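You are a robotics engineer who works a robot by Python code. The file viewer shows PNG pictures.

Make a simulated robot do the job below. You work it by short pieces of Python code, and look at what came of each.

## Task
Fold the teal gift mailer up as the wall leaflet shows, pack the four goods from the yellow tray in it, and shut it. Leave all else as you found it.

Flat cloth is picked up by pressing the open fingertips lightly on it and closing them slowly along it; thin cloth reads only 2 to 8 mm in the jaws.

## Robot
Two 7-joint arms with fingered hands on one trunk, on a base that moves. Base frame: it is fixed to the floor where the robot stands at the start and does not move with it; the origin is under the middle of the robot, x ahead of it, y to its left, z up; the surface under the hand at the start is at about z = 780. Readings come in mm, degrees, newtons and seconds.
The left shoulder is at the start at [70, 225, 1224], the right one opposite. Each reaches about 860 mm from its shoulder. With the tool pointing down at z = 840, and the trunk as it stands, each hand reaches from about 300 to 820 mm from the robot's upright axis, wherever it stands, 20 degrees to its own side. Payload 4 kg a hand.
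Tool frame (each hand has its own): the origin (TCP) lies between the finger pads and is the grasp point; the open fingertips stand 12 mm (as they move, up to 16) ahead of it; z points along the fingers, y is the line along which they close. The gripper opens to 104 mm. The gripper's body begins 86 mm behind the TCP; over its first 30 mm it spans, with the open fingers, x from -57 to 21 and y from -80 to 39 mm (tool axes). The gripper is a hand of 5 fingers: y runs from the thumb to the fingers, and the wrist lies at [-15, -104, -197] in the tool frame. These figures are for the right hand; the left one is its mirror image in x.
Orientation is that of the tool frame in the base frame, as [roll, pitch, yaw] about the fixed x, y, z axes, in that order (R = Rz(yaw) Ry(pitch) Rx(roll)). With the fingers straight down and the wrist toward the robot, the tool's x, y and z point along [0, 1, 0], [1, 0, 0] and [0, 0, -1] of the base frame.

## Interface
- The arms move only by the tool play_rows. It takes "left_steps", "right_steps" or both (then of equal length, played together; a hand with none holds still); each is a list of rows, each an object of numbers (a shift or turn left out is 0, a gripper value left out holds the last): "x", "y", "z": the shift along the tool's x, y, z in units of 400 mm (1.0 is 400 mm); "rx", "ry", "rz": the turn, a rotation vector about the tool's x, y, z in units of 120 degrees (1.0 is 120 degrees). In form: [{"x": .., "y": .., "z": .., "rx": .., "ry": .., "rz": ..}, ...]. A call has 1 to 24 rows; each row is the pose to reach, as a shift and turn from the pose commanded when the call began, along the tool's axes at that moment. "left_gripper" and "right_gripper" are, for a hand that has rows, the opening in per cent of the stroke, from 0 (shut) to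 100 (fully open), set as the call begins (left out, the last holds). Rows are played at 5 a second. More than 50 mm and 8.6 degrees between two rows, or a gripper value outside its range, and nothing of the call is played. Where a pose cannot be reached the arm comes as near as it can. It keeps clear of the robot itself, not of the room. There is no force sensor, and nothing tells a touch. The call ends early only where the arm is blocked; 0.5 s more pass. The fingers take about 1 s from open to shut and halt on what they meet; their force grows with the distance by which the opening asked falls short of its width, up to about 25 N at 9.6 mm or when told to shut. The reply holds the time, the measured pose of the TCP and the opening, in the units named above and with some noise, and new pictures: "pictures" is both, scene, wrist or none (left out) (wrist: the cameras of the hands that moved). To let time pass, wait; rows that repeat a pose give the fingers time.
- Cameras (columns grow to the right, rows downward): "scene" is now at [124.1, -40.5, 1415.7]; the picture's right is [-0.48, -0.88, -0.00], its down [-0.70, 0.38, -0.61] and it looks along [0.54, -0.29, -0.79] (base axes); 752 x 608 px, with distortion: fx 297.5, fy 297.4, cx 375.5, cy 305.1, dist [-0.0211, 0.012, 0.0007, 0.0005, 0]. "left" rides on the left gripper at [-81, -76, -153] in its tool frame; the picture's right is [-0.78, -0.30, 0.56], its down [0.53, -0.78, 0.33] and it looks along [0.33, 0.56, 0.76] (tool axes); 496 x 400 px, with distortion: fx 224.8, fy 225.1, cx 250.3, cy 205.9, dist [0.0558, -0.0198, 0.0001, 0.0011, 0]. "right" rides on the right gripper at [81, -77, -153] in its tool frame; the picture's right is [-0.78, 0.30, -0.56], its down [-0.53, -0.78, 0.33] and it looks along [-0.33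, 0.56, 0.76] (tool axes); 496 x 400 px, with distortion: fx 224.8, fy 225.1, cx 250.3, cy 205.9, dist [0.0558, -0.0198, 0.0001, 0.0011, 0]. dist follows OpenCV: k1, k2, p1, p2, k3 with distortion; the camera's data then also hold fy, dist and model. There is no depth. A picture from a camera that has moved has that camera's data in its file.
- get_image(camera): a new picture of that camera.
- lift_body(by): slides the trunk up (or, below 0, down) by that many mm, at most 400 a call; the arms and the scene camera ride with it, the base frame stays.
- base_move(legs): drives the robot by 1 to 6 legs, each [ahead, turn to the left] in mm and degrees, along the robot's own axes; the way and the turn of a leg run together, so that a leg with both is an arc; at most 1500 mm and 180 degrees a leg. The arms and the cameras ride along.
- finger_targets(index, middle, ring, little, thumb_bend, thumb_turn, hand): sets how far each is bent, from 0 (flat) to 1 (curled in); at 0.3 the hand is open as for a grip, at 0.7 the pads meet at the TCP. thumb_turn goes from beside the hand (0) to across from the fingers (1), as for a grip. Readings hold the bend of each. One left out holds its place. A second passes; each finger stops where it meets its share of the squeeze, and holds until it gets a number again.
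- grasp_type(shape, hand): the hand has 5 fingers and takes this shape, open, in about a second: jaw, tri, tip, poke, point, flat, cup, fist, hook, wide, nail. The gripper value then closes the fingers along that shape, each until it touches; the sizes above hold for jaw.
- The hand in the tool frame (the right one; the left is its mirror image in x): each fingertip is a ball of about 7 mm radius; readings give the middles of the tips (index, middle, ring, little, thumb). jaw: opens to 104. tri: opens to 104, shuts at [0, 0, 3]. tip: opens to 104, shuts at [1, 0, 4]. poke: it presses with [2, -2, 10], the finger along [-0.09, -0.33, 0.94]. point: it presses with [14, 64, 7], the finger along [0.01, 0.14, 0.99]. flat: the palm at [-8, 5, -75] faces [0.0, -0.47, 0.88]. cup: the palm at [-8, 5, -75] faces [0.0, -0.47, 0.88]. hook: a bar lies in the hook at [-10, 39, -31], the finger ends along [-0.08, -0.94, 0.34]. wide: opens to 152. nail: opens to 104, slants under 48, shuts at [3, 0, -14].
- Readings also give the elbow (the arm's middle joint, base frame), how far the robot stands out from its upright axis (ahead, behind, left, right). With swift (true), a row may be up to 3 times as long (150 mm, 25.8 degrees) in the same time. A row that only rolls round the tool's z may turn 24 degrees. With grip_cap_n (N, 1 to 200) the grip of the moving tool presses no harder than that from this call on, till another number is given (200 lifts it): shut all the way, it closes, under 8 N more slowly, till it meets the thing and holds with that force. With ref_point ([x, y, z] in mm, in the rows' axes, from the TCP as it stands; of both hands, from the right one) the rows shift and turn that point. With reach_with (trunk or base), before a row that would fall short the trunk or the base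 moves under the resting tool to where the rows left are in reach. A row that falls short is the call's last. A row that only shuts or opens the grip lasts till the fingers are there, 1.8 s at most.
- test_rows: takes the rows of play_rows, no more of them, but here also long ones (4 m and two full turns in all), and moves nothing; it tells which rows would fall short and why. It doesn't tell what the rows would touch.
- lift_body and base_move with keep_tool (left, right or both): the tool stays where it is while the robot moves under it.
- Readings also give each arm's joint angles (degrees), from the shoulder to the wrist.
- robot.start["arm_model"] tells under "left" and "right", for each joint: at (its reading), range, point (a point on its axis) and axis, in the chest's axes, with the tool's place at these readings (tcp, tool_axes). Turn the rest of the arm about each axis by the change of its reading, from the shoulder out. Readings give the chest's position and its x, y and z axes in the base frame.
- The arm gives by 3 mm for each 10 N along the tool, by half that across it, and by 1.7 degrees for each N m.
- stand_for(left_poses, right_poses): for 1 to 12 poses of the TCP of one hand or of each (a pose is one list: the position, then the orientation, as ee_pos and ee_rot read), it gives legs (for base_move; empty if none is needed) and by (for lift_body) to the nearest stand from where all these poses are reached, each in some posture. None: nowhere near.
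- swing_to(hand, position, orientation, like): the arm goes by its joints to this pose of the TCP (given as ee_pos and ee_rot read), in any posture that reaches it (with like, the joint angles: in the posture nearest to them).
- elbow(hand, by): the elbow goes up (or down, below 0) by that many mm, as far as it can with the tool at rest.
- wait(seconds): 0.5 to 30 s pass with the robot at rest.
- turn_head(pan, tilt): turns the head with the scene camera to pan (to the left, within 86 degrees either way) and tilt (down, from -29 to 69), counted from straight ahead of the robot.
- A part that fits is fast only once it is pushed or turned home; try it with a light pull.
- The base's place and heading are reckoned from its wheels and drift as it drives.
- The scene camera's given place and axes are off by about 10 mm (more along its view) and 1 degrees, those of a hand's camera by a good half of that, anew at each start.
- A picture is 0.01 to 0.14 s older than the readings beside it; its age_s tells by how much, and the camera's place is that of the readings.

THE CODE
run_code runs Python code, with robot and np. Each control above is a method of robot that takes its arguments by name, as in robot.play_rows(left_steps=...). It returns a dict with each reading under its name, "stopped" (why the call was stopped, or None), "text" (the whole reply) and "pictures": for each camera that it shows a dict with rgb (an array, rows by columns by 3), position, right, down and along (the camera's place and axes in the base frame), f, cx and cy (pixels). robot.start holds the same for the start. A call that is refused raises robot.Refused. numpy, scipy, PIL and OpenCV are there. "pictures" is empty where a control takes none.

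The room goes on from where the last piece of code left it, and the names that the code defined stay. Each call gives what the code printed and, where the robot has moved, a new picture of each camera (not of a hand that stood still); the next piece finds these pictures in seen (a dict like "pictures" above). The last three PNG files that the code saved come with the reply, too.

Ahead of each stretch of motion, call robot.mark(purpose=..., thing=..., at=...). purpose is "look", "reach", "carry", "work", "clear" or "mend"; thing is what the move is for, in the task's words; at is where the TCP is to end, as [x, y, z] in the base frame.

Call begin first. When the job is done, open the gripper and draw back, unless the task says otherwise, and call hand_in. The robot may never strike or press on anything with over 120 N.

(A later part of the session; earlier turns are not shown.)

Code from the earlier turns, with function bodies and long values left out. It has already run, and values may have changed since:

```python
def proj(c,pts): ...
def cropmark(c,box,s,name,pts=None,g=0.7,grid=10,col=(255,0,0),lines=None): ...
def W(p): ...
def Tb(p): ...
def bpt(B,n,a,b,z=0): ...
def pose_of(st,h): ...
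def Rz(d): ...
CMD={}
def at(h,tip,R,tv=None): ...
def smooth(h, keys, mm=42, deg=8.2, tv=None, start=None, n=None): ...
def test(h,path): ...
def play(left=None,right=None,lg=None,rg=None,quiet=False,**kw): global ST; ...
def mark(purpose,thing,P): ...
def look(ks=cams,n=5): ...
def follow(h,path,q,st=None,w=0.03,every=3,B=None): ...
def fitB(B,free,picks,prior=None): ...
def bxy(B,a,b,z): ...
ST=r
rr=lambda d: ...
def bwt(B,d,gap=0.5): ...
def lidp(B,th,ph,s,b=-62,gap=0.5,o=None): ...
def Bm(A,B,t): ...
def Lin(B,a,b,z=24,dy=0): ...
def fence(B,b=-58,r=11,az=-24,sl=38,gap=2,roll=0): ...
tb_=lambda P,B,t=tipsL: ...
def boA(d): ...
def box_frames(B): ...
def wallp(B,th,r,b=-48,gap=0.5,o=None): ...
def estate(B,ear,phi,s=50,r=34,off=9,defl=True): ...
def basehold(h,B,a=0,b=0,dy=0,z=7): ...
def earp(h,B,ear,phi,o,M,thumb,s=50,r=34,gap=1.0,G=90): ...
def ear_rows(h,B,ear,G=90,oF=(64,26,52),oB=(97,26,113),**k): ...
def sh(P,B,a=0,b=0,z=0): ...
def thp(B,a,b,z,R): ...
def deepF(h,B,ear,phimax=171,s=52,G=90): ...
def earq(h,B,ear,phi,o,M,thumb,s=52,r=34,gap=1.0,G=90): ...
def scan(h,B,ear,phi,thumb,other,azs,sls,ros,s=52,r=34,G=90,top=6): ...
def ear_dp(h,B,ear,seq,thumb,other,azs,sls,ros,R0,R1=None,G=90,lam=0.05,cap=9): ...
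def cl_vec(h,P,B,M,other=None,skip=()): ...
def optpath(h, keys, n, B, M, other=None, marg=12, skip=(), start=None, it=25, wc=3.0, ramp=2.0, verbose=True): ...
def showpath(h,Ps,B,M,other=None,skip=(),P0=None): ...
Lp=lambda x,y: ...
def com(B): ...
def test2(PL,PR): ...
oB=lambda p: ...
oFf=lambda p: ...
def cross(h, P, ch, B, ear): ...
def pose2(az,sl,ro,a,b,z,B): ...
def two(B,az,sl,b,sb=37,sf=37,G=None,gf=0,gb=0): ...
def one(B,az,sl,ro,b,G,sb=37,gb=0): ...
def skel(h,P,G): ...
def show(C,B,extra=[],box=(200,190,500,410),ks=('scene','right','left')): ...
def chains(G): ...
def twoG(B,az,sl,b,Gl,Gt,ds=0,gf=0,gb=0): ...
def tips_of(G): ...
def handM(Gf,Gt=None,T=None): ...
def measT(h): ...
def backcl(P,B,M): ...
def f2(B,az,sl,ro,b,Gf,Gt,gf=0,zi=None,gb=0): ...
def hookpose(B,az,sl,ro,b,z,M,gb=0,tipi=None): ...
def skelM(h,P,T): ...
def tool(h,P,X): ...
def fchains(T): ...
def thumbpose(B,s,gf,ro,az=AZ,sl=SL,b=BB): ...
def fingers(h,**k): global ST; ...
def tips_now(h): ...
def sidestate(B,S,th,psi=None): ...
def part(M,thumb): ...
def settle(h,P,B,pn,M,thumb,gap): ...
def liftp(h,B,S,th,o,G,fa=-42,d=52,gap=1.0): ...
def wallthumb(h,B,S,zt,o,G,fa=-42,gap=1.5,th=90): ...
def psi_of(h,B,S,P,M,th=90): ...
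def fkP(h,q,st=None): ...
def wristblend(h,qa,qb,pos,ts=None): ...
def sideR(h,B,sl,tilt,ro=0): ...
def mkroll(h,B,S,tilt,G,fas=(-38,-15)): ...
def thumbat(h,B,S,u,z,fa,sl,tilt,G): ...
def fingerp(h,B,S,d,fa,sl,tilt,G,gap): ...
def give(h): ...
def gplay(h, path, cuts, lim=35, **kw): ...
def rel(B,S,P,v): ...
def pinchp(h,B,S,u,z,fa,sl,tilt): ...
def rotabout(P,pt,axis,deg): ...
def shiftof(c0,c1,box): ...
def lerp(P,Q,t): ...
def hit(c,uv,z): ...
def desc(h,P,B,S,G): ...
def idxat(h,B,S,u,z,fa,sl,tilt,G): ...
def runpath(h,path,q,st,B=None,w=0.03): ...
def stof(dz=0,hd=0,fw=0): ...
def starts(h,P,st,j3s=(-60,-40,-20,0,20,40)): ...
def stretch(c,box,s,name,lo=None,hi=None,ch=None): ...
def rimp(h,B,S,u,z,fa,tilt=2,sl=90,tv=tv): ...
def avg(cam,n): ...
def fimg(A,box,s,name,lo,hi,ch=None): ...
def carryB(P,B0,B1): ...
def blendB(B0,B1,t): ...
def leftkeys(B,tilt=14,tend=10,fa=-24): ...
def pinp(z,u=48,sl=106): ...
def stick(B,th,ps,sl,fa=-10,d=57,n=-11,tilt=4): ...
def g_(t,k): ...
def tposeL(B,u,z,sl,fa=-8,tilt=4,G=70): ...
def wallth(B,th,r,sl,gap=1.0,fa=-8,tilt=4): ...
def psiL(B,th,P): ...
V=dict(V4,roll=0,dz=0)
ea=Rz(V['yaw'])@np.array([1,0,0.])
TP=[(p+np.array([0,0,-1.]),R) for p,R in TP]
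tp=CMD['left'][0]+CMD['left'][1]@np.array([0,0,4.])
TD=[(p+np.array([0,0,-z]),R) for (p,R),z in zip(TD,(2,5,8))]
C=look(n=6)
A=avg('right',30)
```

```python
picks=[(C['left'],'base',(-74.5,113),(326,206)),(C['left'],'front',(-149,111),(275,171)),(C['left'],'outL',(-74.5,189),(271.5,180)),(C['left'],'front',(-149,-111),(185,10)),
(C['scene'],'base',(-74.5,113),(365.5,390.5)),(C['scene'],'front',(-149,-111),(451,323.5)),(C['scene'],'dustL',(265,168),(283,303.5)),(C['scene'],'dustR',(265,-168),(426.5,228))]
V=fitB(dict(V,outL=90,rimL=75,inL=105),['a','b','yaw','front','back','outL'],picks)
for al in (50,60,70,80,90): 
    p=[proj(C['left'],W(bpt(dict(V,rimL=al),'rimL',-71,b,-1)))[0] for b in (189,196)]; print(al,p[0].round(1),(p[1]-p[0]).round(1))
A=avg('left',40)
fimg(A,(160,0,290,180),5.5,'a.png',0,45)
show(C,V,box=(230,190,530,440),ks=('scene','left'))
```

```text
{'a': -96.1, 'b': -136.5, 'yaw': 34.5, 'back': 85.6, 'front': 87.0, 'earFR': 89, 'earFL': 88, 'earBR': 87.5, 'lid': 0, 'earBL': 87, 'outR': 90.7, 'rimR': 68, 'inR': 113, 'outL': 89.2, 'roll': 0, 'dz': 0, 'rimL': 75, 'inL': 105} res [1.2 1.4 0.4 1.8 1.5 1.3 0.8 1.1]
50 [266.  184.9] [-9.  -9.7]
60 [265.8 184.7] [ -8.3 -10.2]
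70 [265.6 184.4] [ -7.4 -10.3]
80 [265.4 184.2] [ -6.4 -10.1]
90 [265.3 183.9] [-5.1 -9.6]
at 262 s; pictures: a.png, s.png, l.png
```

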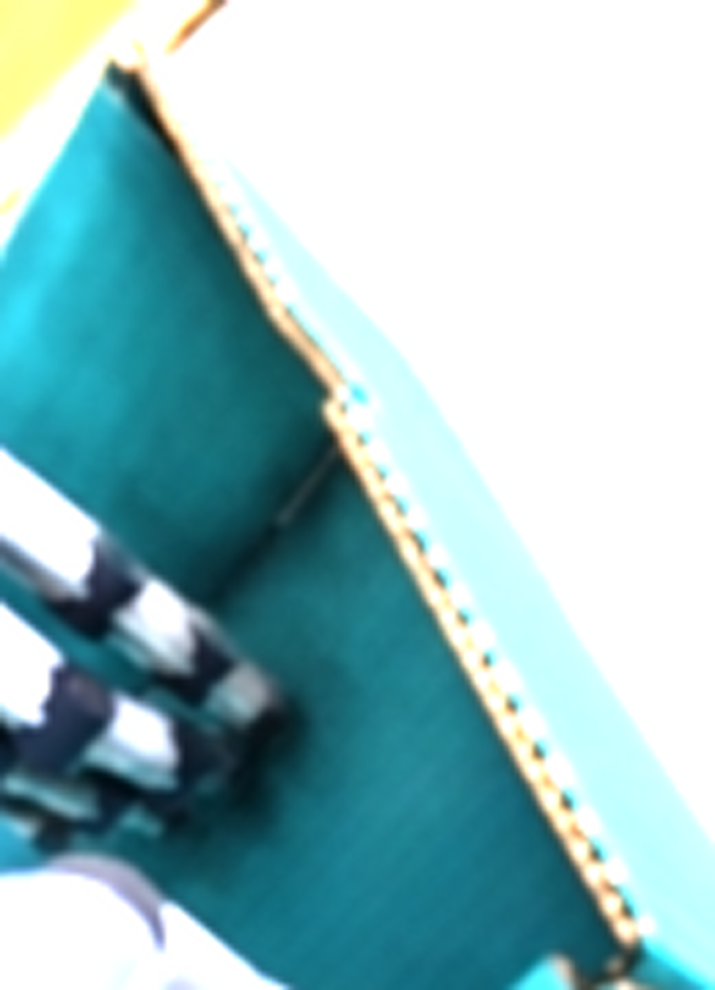

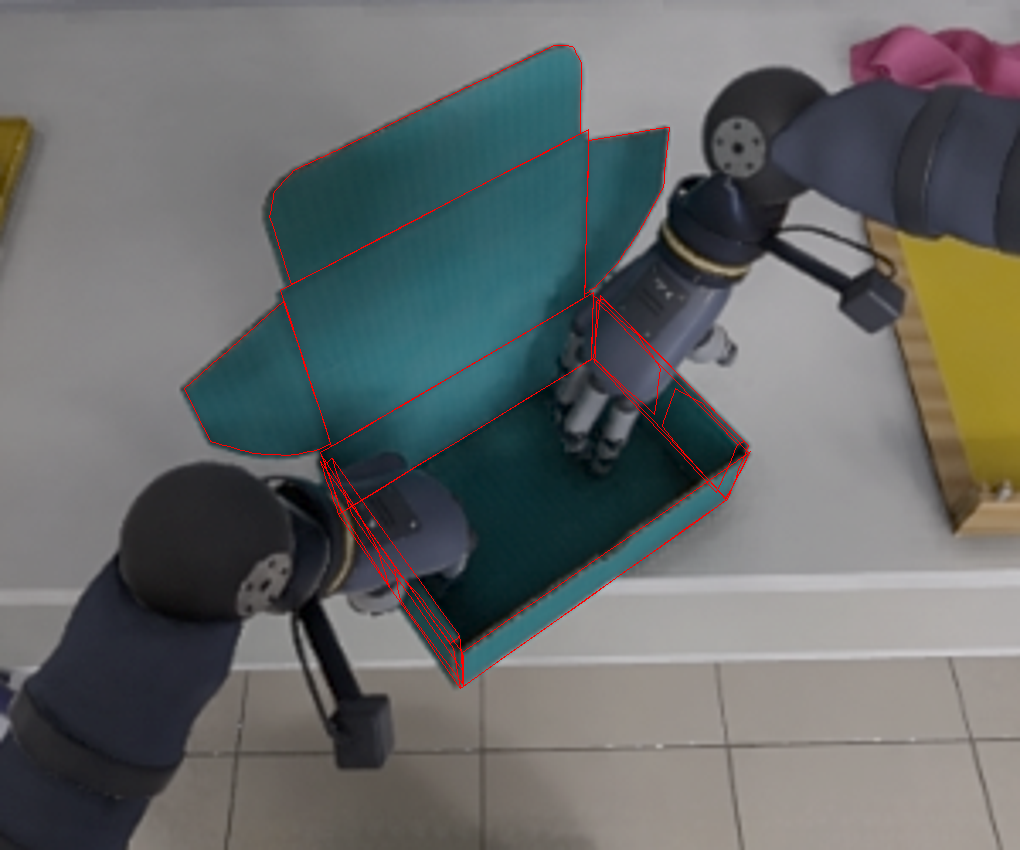

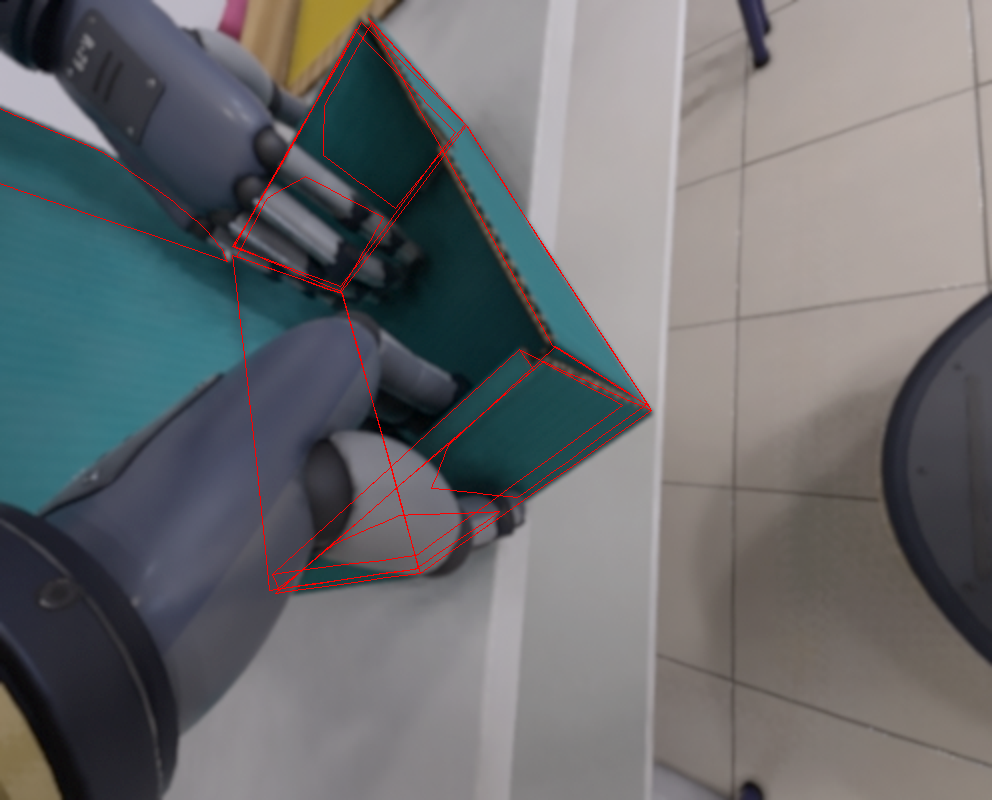

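```python
V.update(rimL=79,inL=102)
BT=dict(V,a=10,b=-85,yaw=0)
MW=handM(118); MC=handM(15)
Rup=[pinp_ for pinp_ in smooth('right',[at('right',bxy(V,-8,-113+52,60),sideR('right',V,103,3),np.array([6,59,3.])),at('right',bxy(V,-8,-113+56,108),sideR('right',V,98,5),np.array([6,59,3.]))],mm=35,deg=6)]
showpath('right',Rup,V,MW)
def vpress(h,B,z,fa=-6,tilt=3,u=4.0): return pinchp(h,B,'L' if h=='left' else 'R',u,z,fa,90,tilt)
ts=np.cumsum([.5,.9,1,1,1,1,.9,.5]); ts/=ts[-1]
L0=CMD['left']; Lg=(L0[0]+np.array([0,0,0.5]),L0[1])
DR=[carryB(Lg,V,blendB(V,BT,t)) for t in ts]
Rrel=[lerp(Rup[-1],vpress('right',V,104),min(1,t*1.3)) for t in ts]
RR=[carryB(P,V,blendB(V,BT,t)) for P,t in zip(Rrel,ts)]
showpath('right',RR,[blendB(V,BT,t) for t in ts],[handM(g) for g in np.linspace(110,15,len(ts))],P0=Rup[-1])
showpath('left',DR,[blendB(V,BT,t) for t in ts],handM(20),skip=('inL','outL','earFL','earBL','rimL','base','table'))
print(test('left',DR),test('right',Rup+RR))
follow('left',DR,np.array(ST['left_joint angles']),B=BT,every=3); follow('right',Rup+RR,np.array(ST['right_joint angles']),B=BT,every=3)
```

```text
0 [ -34. -233.  823.] d 20 1.4 [(17.5, 'base', 0), (19.1, 'table', 0)]
   1 [ -31. -235.  851.] d 28 2.0 [(31.6, 'lid', 1), (32.8, 'back', 0)]
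   2 [ -31. -234.  879.] d 28 3.3 [(35.1, 'lid', 1), (38.2, 'inR', 0)]
   3 [ -33. -233.  898.] d 20 2.4 [(37.8, 'lid', 1), (43.0, 'dustR', 2)]
   0 [ -30. -231.  897.] d 3 2.7 [(37.8, 'lid', 1), (42.9, 'dustR', 2)]
   1 [ -25. -228.  895.] d 6 4.8 [(37.9, 'lid', 1), (40.2, 'inR', 0)]
   2 [ -20. -224.  892.] d 7 5.3 [(35.2, 'inR', 0), (35.2, 'rimR', 0)]
   3 [ -15. -218.  890.] d 8 5.3 [(30.2, 'inR', 0), (30.2, 'rimR', 0)]
   4 [ -10. -212.  887.] d 9 5.3 [(25.1, 'inR', 0), (25.1, 'rimR', 0)]
   5 [  -4. -205.  885.] d 9 5.3 [(20.7, 'inR', 0), (20.7, 'rimR', 0)]
   6 [   1. -198.  885.] d 8 4.6 [(17.6, 'inR', 0), (17.6, 'rimR', 0)]
   7 [   4. -194.  885.] d 5 2.5 [(16.0, 'inR', 0), (16.0, 'rimR', 0)]
   0 [-157.  -44.  803.] d 14 2.5 [(37.4, 'front', 1), (40.0, 'back', 0)]
   1 [-136.  -32.  803.] d 24 4.6 [(37.4, 'front', 1), (40.0, 'back', 0)]
   2 [-111.  -19.  803.] d 27 5.1 [(37.4, 'front', 1), (40.0, 'back', 0)]
   3 [-87.  -7. 803.] d 27 5.1 [(37.4, 'front', 1), (40.0, 'back', 0)]
   4 [-62.   4. 803.] d 27 5.1 [(37.4, 'front', 1), (40.0, 'back', 0)]
   5 [-37.  14. 803.] d 27 5.1 [(37.4, 'front', 1), (40.0, 'back', 0)]
   6 [-14.  22. 803.] d 24 4.6 [(37.4, 'front', 1), (40.0, 'back', 0)]
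   7 [ -1.  27. 803.] d 13 2.5 [(37.4, 'front', 1), (40.0, 'back', 0)]
every row is in reach every row is in reach
   0 [  1.  14. -28. 121.  20. -82. -25.] err 0.0 elbow [-453.  189.  901.] (33, 'torso')
   3 [ 15.  23. -28. 107.  43. -78. -41.] err 0.0 elbow [-377.  234.  931.] (62, 'torso')
   6 [ 31.  25. -33.  86.  61. -78. -63.] err 0.0 elbow [-306.  245.  971.] (79, 'torso')
   7 [ 33.  25. -34.  82.  63. -78. -67.] err 0.0 elbow [-294.  244.  979.] (74, 'dustL')
   0 [ 73.  30. -96.  79. 101. -67. -82.] err 0.0 elbow [-201. -485. 1136.] (73, 'dustR')
   3 [ 74.  35. -86.  83. 106. -74. -84.] err 0.0 elbow [-213. -511. 1148.] (113, 'tuck')
   6 [ 70.  35. -81.  81. 105. -71. -76.] err 0.0 elbow [-217. -509. 1130.] (113, 'dustR')
   9 [ 66.  34. -77.  80. 102. -63. -63.] err 0.0 elbow [-223. -507. 1112.] (104, 'dustR')
   11 [ 65.  34. -76.  81.  97. -60. -54.] err 0.0 elbow [-223. -504. 1107.] (104, 'dustR')
at 262 s; pictures: scene
```

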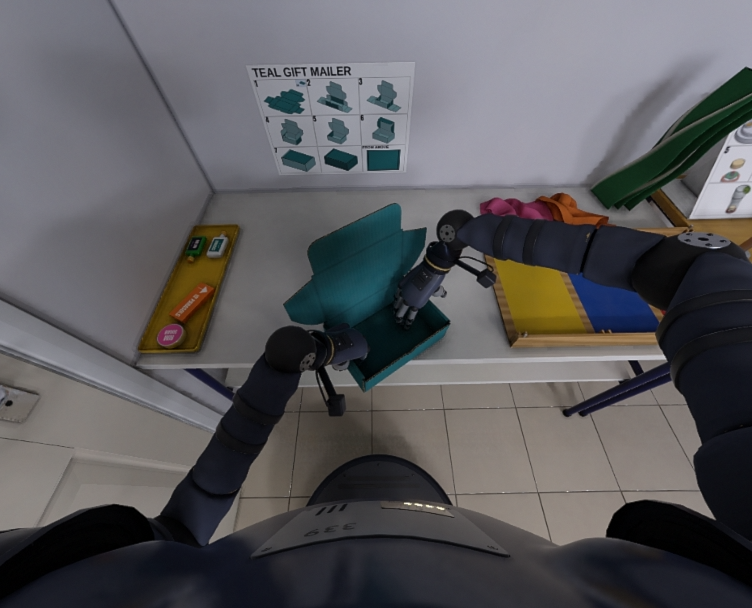

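```python
import inspect
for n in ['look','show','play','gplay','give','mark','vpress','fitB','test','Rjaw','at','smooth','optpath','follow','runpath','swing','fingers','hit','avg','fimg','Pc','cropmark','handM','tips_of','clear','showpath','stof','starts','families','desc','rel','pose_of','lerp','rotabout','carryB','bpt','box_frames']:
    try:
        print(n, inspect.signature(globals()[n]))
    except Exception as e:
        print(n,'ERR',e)
print(V); print(BT)
print(len(Rup),len(DR),len(RR))
for p in Rup: print('Rup',desc('right',p) if False else np.round(Tb(p[0]),1))
for p in DR: print('DR',np.round(Tb(p[0]),1))
for p in RR: print('RR',np.round(Tb(p[0]),1))
```

```text
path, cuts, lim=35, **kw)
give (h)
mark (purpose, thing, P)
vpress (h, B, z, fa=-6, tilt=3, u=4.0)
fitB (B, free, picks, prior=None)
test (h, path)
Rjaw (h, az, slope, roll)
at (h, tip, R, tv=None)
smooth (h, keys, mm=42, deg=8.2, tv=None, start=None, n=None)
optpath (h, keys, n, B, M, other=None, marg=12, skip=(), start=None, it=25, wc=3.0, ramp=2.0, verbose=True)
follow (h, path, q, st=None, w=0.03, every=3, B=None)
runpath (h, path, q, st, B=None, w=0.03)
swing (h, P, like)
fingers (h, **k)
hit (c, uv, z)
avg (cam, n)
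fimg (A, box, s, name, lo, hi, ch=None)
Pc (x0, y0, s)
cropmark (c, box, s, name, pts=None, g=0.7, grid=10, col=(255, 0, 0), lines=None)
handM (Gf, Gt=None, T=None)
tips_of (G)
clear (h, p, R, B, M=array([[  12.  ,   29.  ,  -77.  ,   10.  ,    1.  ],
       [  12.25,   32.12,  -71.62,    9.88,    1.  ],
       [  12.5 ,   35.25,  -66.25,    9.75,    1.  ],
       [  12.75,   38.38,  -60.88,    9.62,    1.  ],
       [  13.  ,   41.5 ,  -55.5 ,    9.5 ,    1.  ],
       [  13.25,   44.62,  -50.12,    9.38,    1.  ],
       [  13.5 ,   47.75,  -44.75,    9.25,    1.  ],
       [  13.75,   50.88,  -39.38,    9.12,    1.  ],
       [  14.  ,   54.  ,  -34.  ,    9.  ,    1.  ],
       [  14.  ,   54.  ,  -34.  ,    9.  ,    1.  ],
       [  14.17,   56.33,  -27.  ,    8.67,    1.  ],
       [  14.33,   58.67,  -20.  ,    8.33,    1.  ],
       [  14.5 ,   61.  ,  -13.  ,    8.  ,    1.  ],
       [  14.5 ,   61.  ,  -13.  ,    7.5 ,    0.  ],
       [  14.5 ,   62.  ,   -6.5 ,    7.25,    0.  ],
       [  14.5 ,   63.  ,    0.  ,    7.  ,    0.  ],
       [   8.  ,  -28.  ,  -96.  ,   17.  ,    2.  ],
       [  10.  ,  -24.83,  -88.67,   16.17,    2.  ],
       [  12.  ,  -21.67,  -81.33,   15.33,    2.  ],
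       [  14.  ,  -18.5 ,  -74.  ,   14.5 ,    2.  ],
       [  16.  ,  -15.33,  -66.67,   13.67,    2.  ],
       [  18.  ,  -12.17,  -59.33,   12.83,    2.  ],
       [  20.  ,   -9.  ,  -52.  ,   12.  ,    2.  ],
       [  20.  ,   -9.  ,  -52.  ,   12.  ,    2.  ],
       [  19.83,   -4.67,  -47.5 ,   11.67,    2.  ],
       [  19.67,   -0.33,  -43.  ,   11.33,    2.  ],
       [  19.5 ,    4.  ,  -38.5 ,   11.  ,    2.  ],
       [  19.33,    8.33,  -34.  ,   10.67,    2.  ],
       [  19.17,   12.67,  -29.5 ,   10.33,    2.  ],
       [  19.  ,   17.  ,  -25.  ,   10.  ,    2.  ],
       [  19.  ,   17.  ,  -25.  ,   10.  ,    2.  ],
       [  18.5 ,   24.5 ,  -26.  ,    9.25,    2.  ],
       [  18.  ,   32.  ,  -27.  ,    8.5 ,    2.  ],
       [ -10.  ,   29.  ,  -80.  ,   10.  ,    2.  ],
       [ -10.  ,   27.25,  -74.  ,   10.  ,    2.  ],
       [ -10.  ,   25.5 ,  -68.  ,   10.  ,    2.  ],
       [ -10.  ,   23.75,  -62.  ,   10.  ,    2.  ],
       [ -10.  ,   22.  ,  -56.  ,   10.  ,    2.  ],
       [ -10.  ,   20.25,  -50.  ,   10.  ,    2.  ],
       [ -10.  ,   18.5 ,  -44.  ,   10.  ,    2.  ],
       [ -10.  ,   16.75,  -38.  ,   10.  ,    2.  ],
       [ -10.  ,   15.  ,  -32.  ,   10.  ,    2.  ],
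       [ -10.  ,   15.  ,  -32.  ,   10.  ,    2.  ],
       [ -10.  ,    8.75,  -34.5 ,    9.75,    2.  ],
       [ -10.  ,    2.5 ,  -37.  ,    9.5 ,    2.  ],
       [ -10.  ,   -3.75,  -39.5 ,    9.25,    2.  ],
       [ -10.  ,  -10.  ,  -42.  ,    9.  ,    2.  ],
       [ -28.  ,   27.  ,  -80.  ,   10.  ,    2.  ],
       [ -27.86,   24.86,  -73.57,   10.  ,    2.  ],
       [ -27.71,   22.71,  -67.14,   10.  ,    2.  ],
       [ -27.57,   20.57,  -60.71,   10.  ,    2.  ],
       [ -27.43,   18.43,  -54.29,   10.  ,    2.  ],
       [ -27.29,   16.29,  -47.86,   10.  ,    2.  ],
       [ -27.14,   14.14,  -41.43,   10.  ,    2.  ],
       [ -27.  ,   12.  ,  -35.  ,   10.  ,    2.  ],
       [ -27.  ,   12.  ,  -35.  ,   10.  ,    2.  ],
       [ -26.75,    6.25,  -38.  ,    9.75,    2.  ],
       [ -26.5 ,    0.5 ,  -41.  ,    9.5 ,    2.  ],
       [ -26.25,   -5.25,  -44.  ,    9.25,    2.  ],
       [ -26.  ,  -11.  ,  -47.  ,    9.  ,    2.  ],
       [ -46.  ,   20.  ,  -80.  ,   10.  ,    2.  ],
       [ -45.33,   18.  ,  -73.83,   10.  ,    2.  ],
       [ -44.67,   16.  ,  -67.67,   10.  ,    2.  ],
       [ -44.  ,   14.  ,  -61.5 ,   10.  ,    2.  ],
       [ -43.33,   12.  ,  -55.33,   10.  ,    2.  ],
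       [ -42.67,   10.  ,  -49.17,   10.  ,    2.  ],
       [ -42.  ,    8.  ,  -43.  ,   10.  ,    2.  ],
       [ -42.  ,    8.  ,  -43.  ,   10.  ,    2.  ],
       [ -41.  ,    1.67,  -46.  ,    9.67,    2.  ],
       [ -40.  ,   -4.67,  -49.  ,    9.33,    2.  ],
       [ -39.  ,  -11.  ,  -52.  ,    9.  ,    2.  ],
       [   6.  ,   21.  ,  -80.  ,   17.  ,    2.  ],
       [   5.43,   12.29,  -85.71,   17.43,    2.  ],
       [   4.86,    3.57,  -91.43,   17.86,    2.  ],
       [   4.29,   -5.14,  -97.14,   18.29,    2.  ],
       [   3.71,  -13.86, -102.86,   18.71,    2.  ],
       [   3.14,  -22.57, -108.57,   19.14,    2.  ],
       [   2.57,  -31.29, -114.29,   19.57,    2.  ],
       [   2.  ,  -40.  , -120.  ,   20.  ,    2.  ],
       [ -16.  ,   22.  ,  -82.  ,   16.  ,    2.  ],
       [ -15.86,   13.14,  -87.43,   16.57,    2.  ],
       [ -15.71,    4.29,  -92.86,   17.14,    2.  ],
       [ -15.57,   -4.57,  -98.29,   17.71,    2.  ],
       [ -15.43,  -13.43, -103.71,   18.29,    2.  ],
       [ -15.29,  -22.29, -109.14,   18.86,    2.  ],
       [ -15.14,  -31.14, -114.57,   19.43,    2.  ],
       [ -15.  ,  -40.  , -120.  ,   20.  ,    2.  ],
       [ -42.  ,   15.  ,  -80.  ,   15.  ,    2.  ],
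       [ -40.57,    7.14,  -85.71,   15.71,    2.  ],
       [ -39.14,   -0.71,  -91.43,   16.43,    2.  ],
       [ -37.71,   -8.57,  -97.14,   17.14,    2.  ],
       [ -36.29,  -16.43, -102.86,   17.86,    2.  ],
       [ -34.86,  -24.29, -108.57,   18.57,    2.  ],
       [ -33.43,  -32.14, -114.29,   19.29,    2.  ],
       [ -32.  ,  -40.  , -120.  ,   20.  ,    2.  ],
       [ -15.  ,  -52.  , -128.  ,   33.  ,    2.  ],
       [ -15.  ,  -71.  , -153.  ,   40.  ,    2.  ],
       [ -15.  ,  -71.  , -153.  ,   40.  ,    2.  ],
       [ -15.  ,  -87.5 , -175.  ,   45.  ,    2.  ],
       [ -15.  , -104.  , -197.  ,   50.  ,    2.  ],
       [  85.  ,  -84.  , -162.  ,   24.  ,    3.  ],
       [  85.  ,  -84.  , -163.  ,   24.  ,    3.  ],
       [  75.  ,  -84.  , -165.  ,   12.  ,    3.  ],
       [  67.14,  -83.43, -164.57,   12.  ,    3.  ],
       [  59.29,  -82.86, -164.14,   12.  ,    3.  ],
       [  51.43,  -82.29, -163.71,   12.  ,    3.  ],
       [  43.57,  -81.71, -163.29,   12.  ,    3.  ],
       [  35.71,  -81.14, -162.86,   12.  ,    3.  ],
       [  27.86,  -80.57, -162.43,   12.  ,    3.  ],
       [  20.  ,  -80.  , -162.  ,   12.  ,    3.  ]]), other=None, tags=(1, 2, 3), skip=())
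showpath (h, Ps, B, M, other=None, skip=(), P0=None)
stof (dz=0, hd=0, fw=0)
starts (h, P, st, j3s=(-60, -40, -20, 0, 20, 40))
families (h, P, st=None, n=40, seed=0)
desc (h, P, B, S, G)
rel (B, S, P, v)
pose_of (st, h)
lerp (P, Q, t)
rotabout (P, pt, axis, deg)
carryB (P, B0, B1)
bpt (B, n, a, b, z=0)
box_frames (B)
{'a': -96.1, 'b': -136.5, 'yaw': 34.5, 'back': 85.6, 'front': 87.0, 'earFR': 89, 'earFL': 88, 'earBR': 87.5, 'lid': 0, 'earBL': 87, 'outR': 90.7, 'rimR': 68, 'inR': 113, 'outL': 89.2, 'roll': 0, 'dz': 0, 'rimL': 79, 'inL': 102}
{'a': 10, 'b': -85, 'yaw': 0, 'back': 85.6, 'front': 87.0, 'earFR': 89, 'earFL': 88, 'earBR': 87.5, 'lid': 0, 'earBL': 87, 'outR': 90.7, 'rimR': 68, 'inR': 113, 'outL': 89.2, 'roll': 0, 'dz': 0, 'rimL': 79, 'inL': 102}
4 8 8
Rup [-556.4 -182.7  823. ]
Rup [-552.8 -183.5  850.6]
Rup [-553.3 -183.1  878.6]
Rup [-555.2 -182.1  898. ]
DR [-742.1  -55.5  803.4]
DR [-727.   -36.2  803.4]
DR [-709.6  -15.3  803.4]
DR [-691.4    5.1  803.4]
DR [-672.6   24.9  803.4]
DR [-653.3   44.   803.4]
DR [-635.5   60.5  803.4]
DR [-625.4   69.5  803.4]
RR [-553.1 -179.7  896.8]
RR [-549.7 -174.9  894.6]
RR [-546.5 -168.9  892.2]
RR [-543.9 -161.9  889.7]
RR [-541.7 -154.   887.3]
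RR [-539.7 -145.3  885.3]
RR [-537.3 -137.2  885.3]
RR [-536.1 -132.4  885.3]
at 262 s; pictures: none, as the robot has not moved
```

```python
C=look()
show(C,V,box=(200,190,560,470))
```

```text
at 262 s; pictures: s.png, r.png, l.png
```

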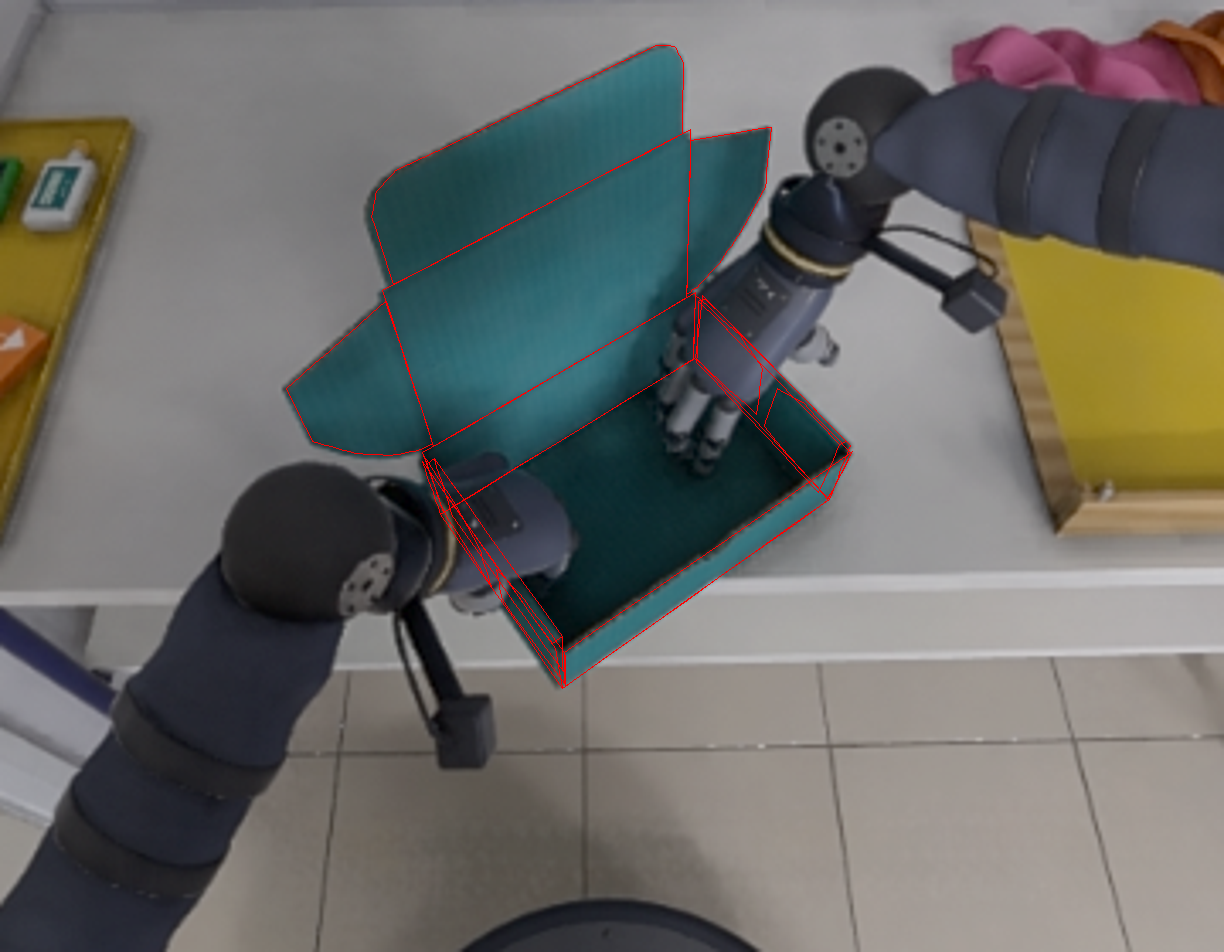

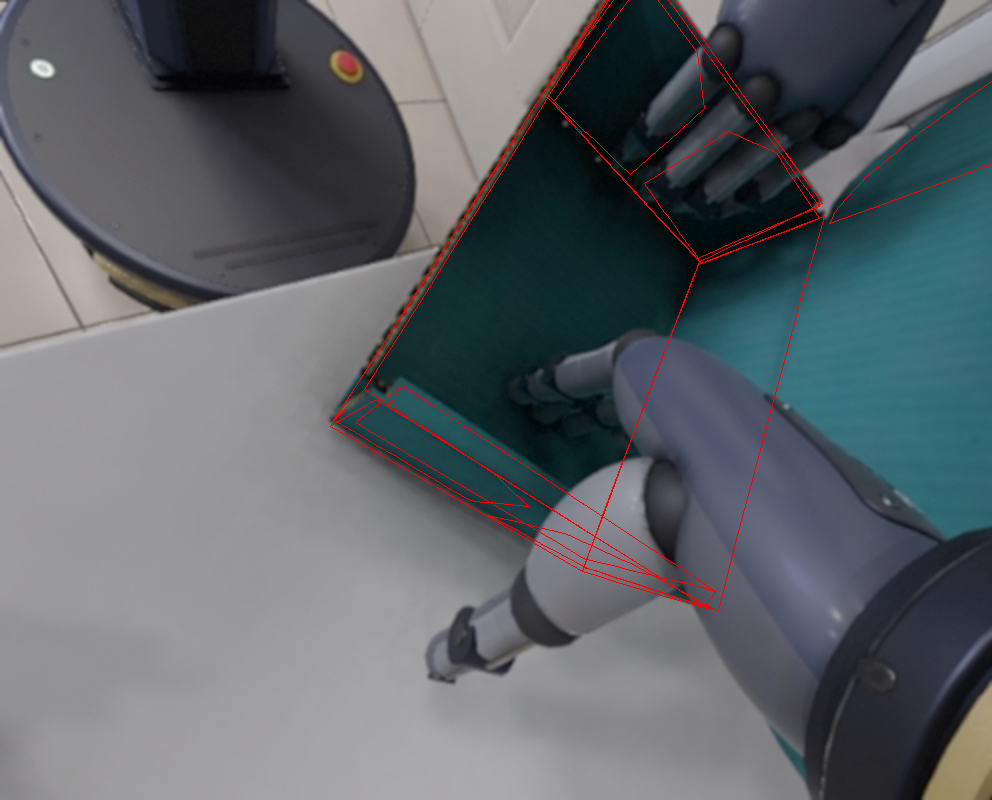

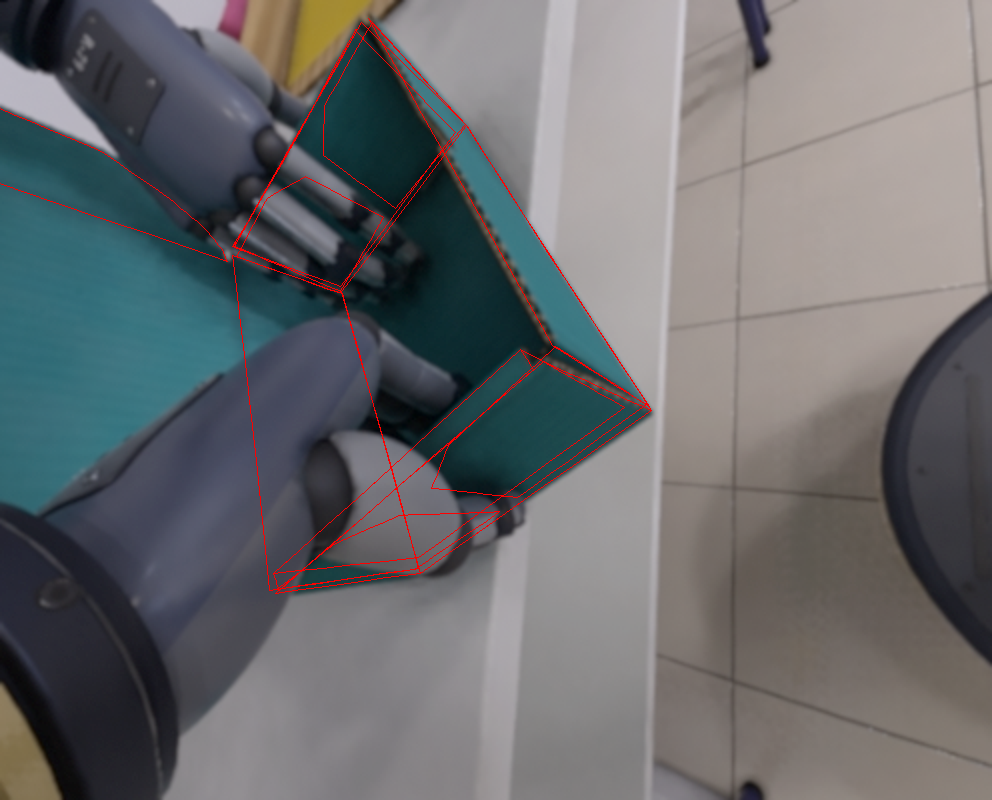

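```python
mark('clear','teal gift mailer',Rup[-1])
play(right=Rup)
mark('carry','teal gift mailer',DR[-1])
play(left=DR,right=RR,rg=0)
C=look()
show(C,BT,box=(230,190,530,420))
```

```text
stopped: None t 263.1 chest z 1223.1
  right tcp [ -33.2 -232.8  897.9] off [-0.3 -0.2 -0.1] 0.2 deg w 97.6 idx [ -70.  -188.3  886.2] thumb [   0.2 -280.6  905.3] elbow [-207. -512. 1168.] 
     q [79.1, 35.1, -93.4, 83.5, 110.8, -70.0, -85.5] bend [0.3, 0.3, 0.3, 0.31, 0.34, 0.97]
stopped: None t 265.1 chest z 1223.8
  left tcp [  0.6  26.1 802.8] off [ 1.7 -0.6 -0.6] 0.2 deg w 10.5 idx [ -9.4  13.5 794.9] thumb [ -0.4  36.8 801.3] elbow [-301.  215.  961.] 
     q [29.9, 19.3, -24.4, 81.7, 55.9, -84.0, -70.9] bend [0.63, 0.71, 0.74, 0.66, 0.69, 1.0]
  right tcp [   2.8 -194.2  885.6] off [-1.1 -0.2  0.3] 0.2 deg w 45.2 idx [  -3.  -166.4  880.6] thumb [   3.5 -222.   882.6] elbow [-208. -507. 1155.] 
     q [76.1, 34.4, -93.4, 81.4, 109.2, -50.6, -56.6] bend [0.54, 0.54, 0.51, 0.44, 0.53, 1.0]
at 265 s; pictures: scene, right, left, s.png, r.png, l.png
```

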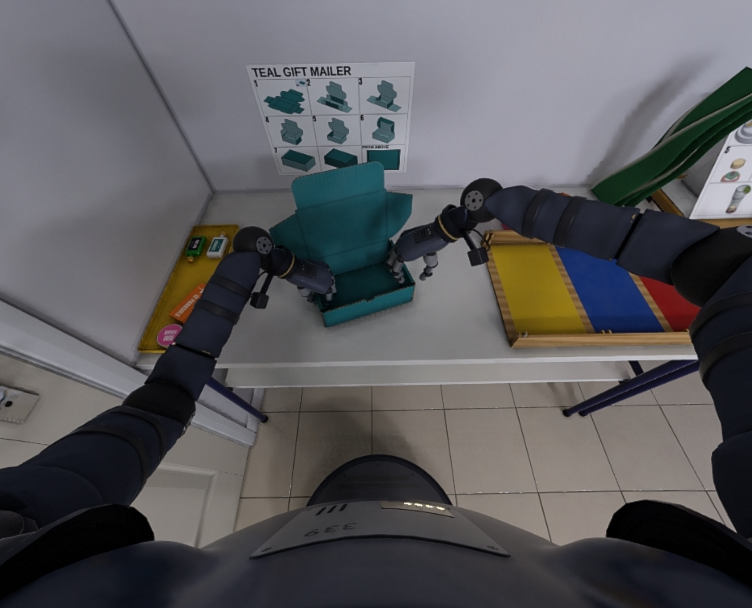

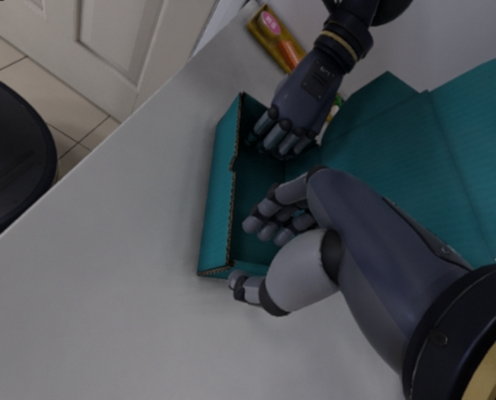

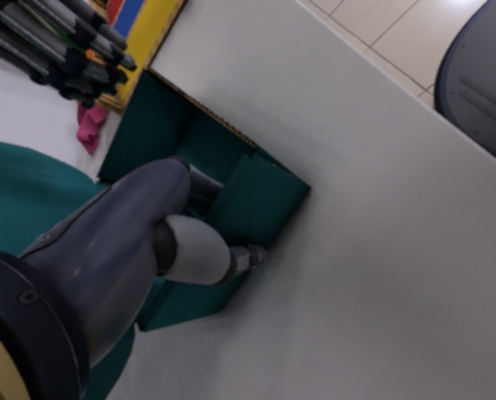

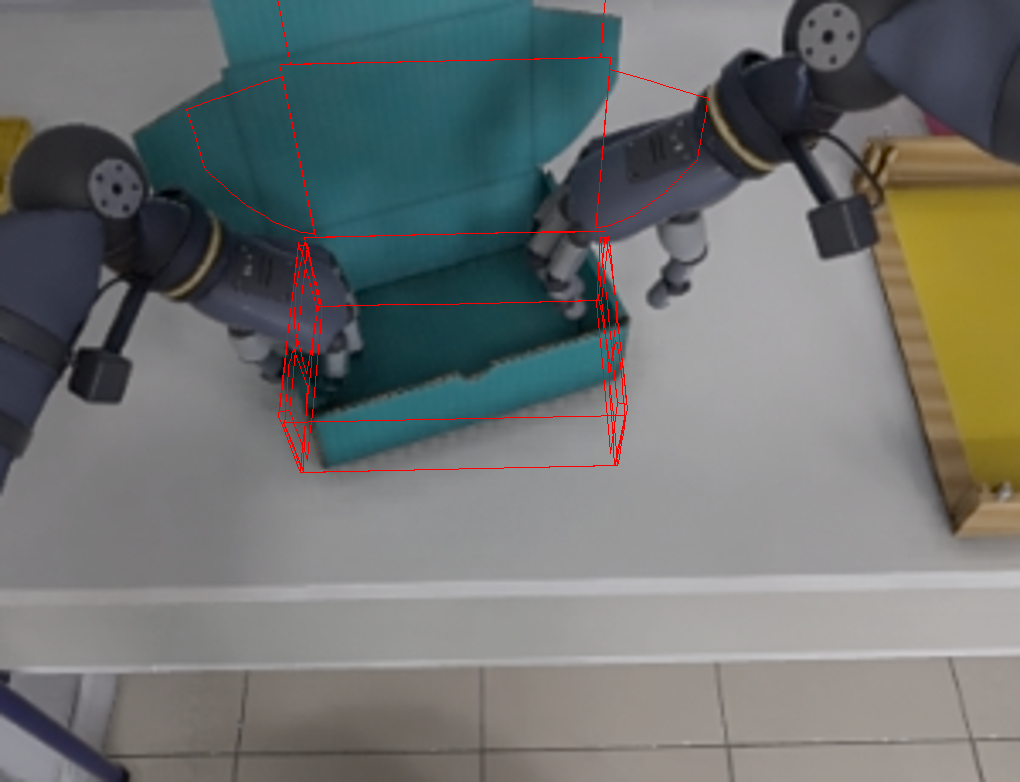

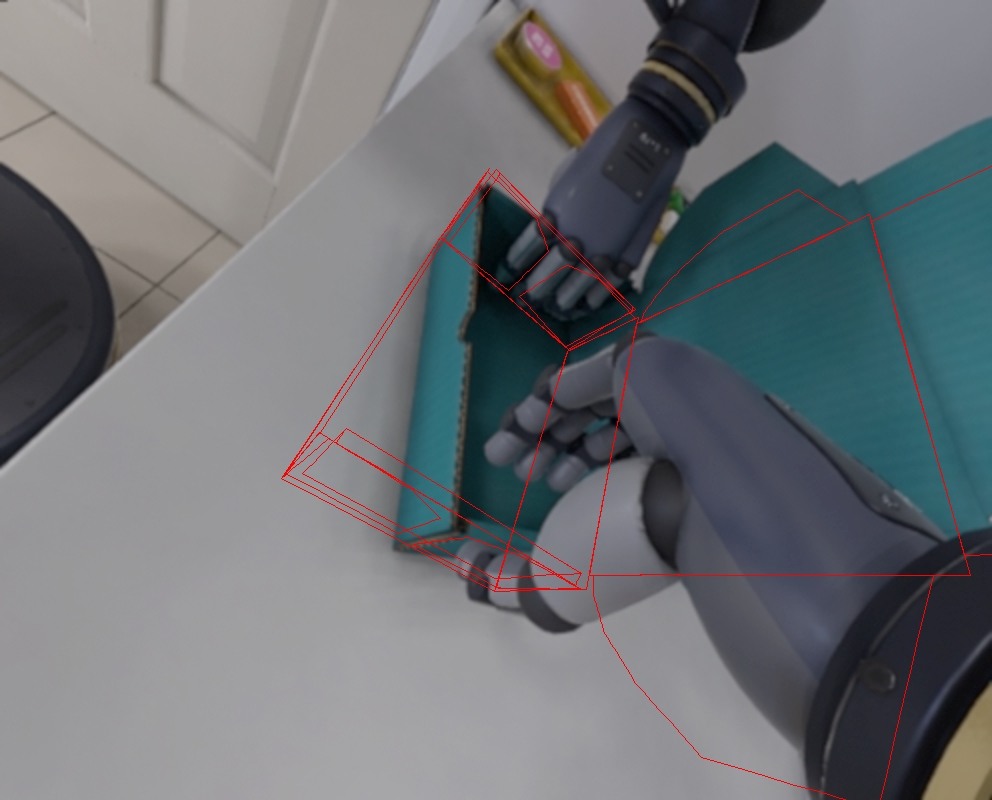

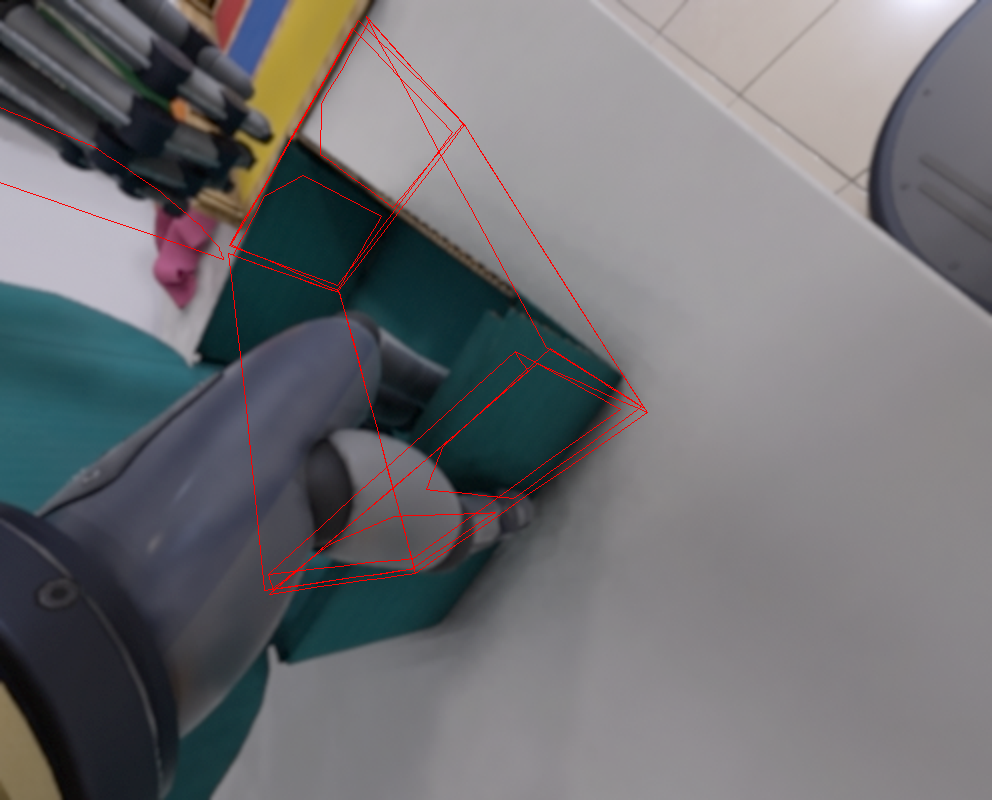

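```python
cropmark(C['scene'],(260,150,440,340),5.5,'s.png',grid=0,g=0.6)
cropmark(C['right'],(170,60,400,300),4,'r.png',grid=0,g=0.55)
cropmark(C['left'],(80,50,330,350),3.4,'l.png',grid=0,g=0.55)
```

```text
at 265 s; pictures: s.png, r.png, l.png
```

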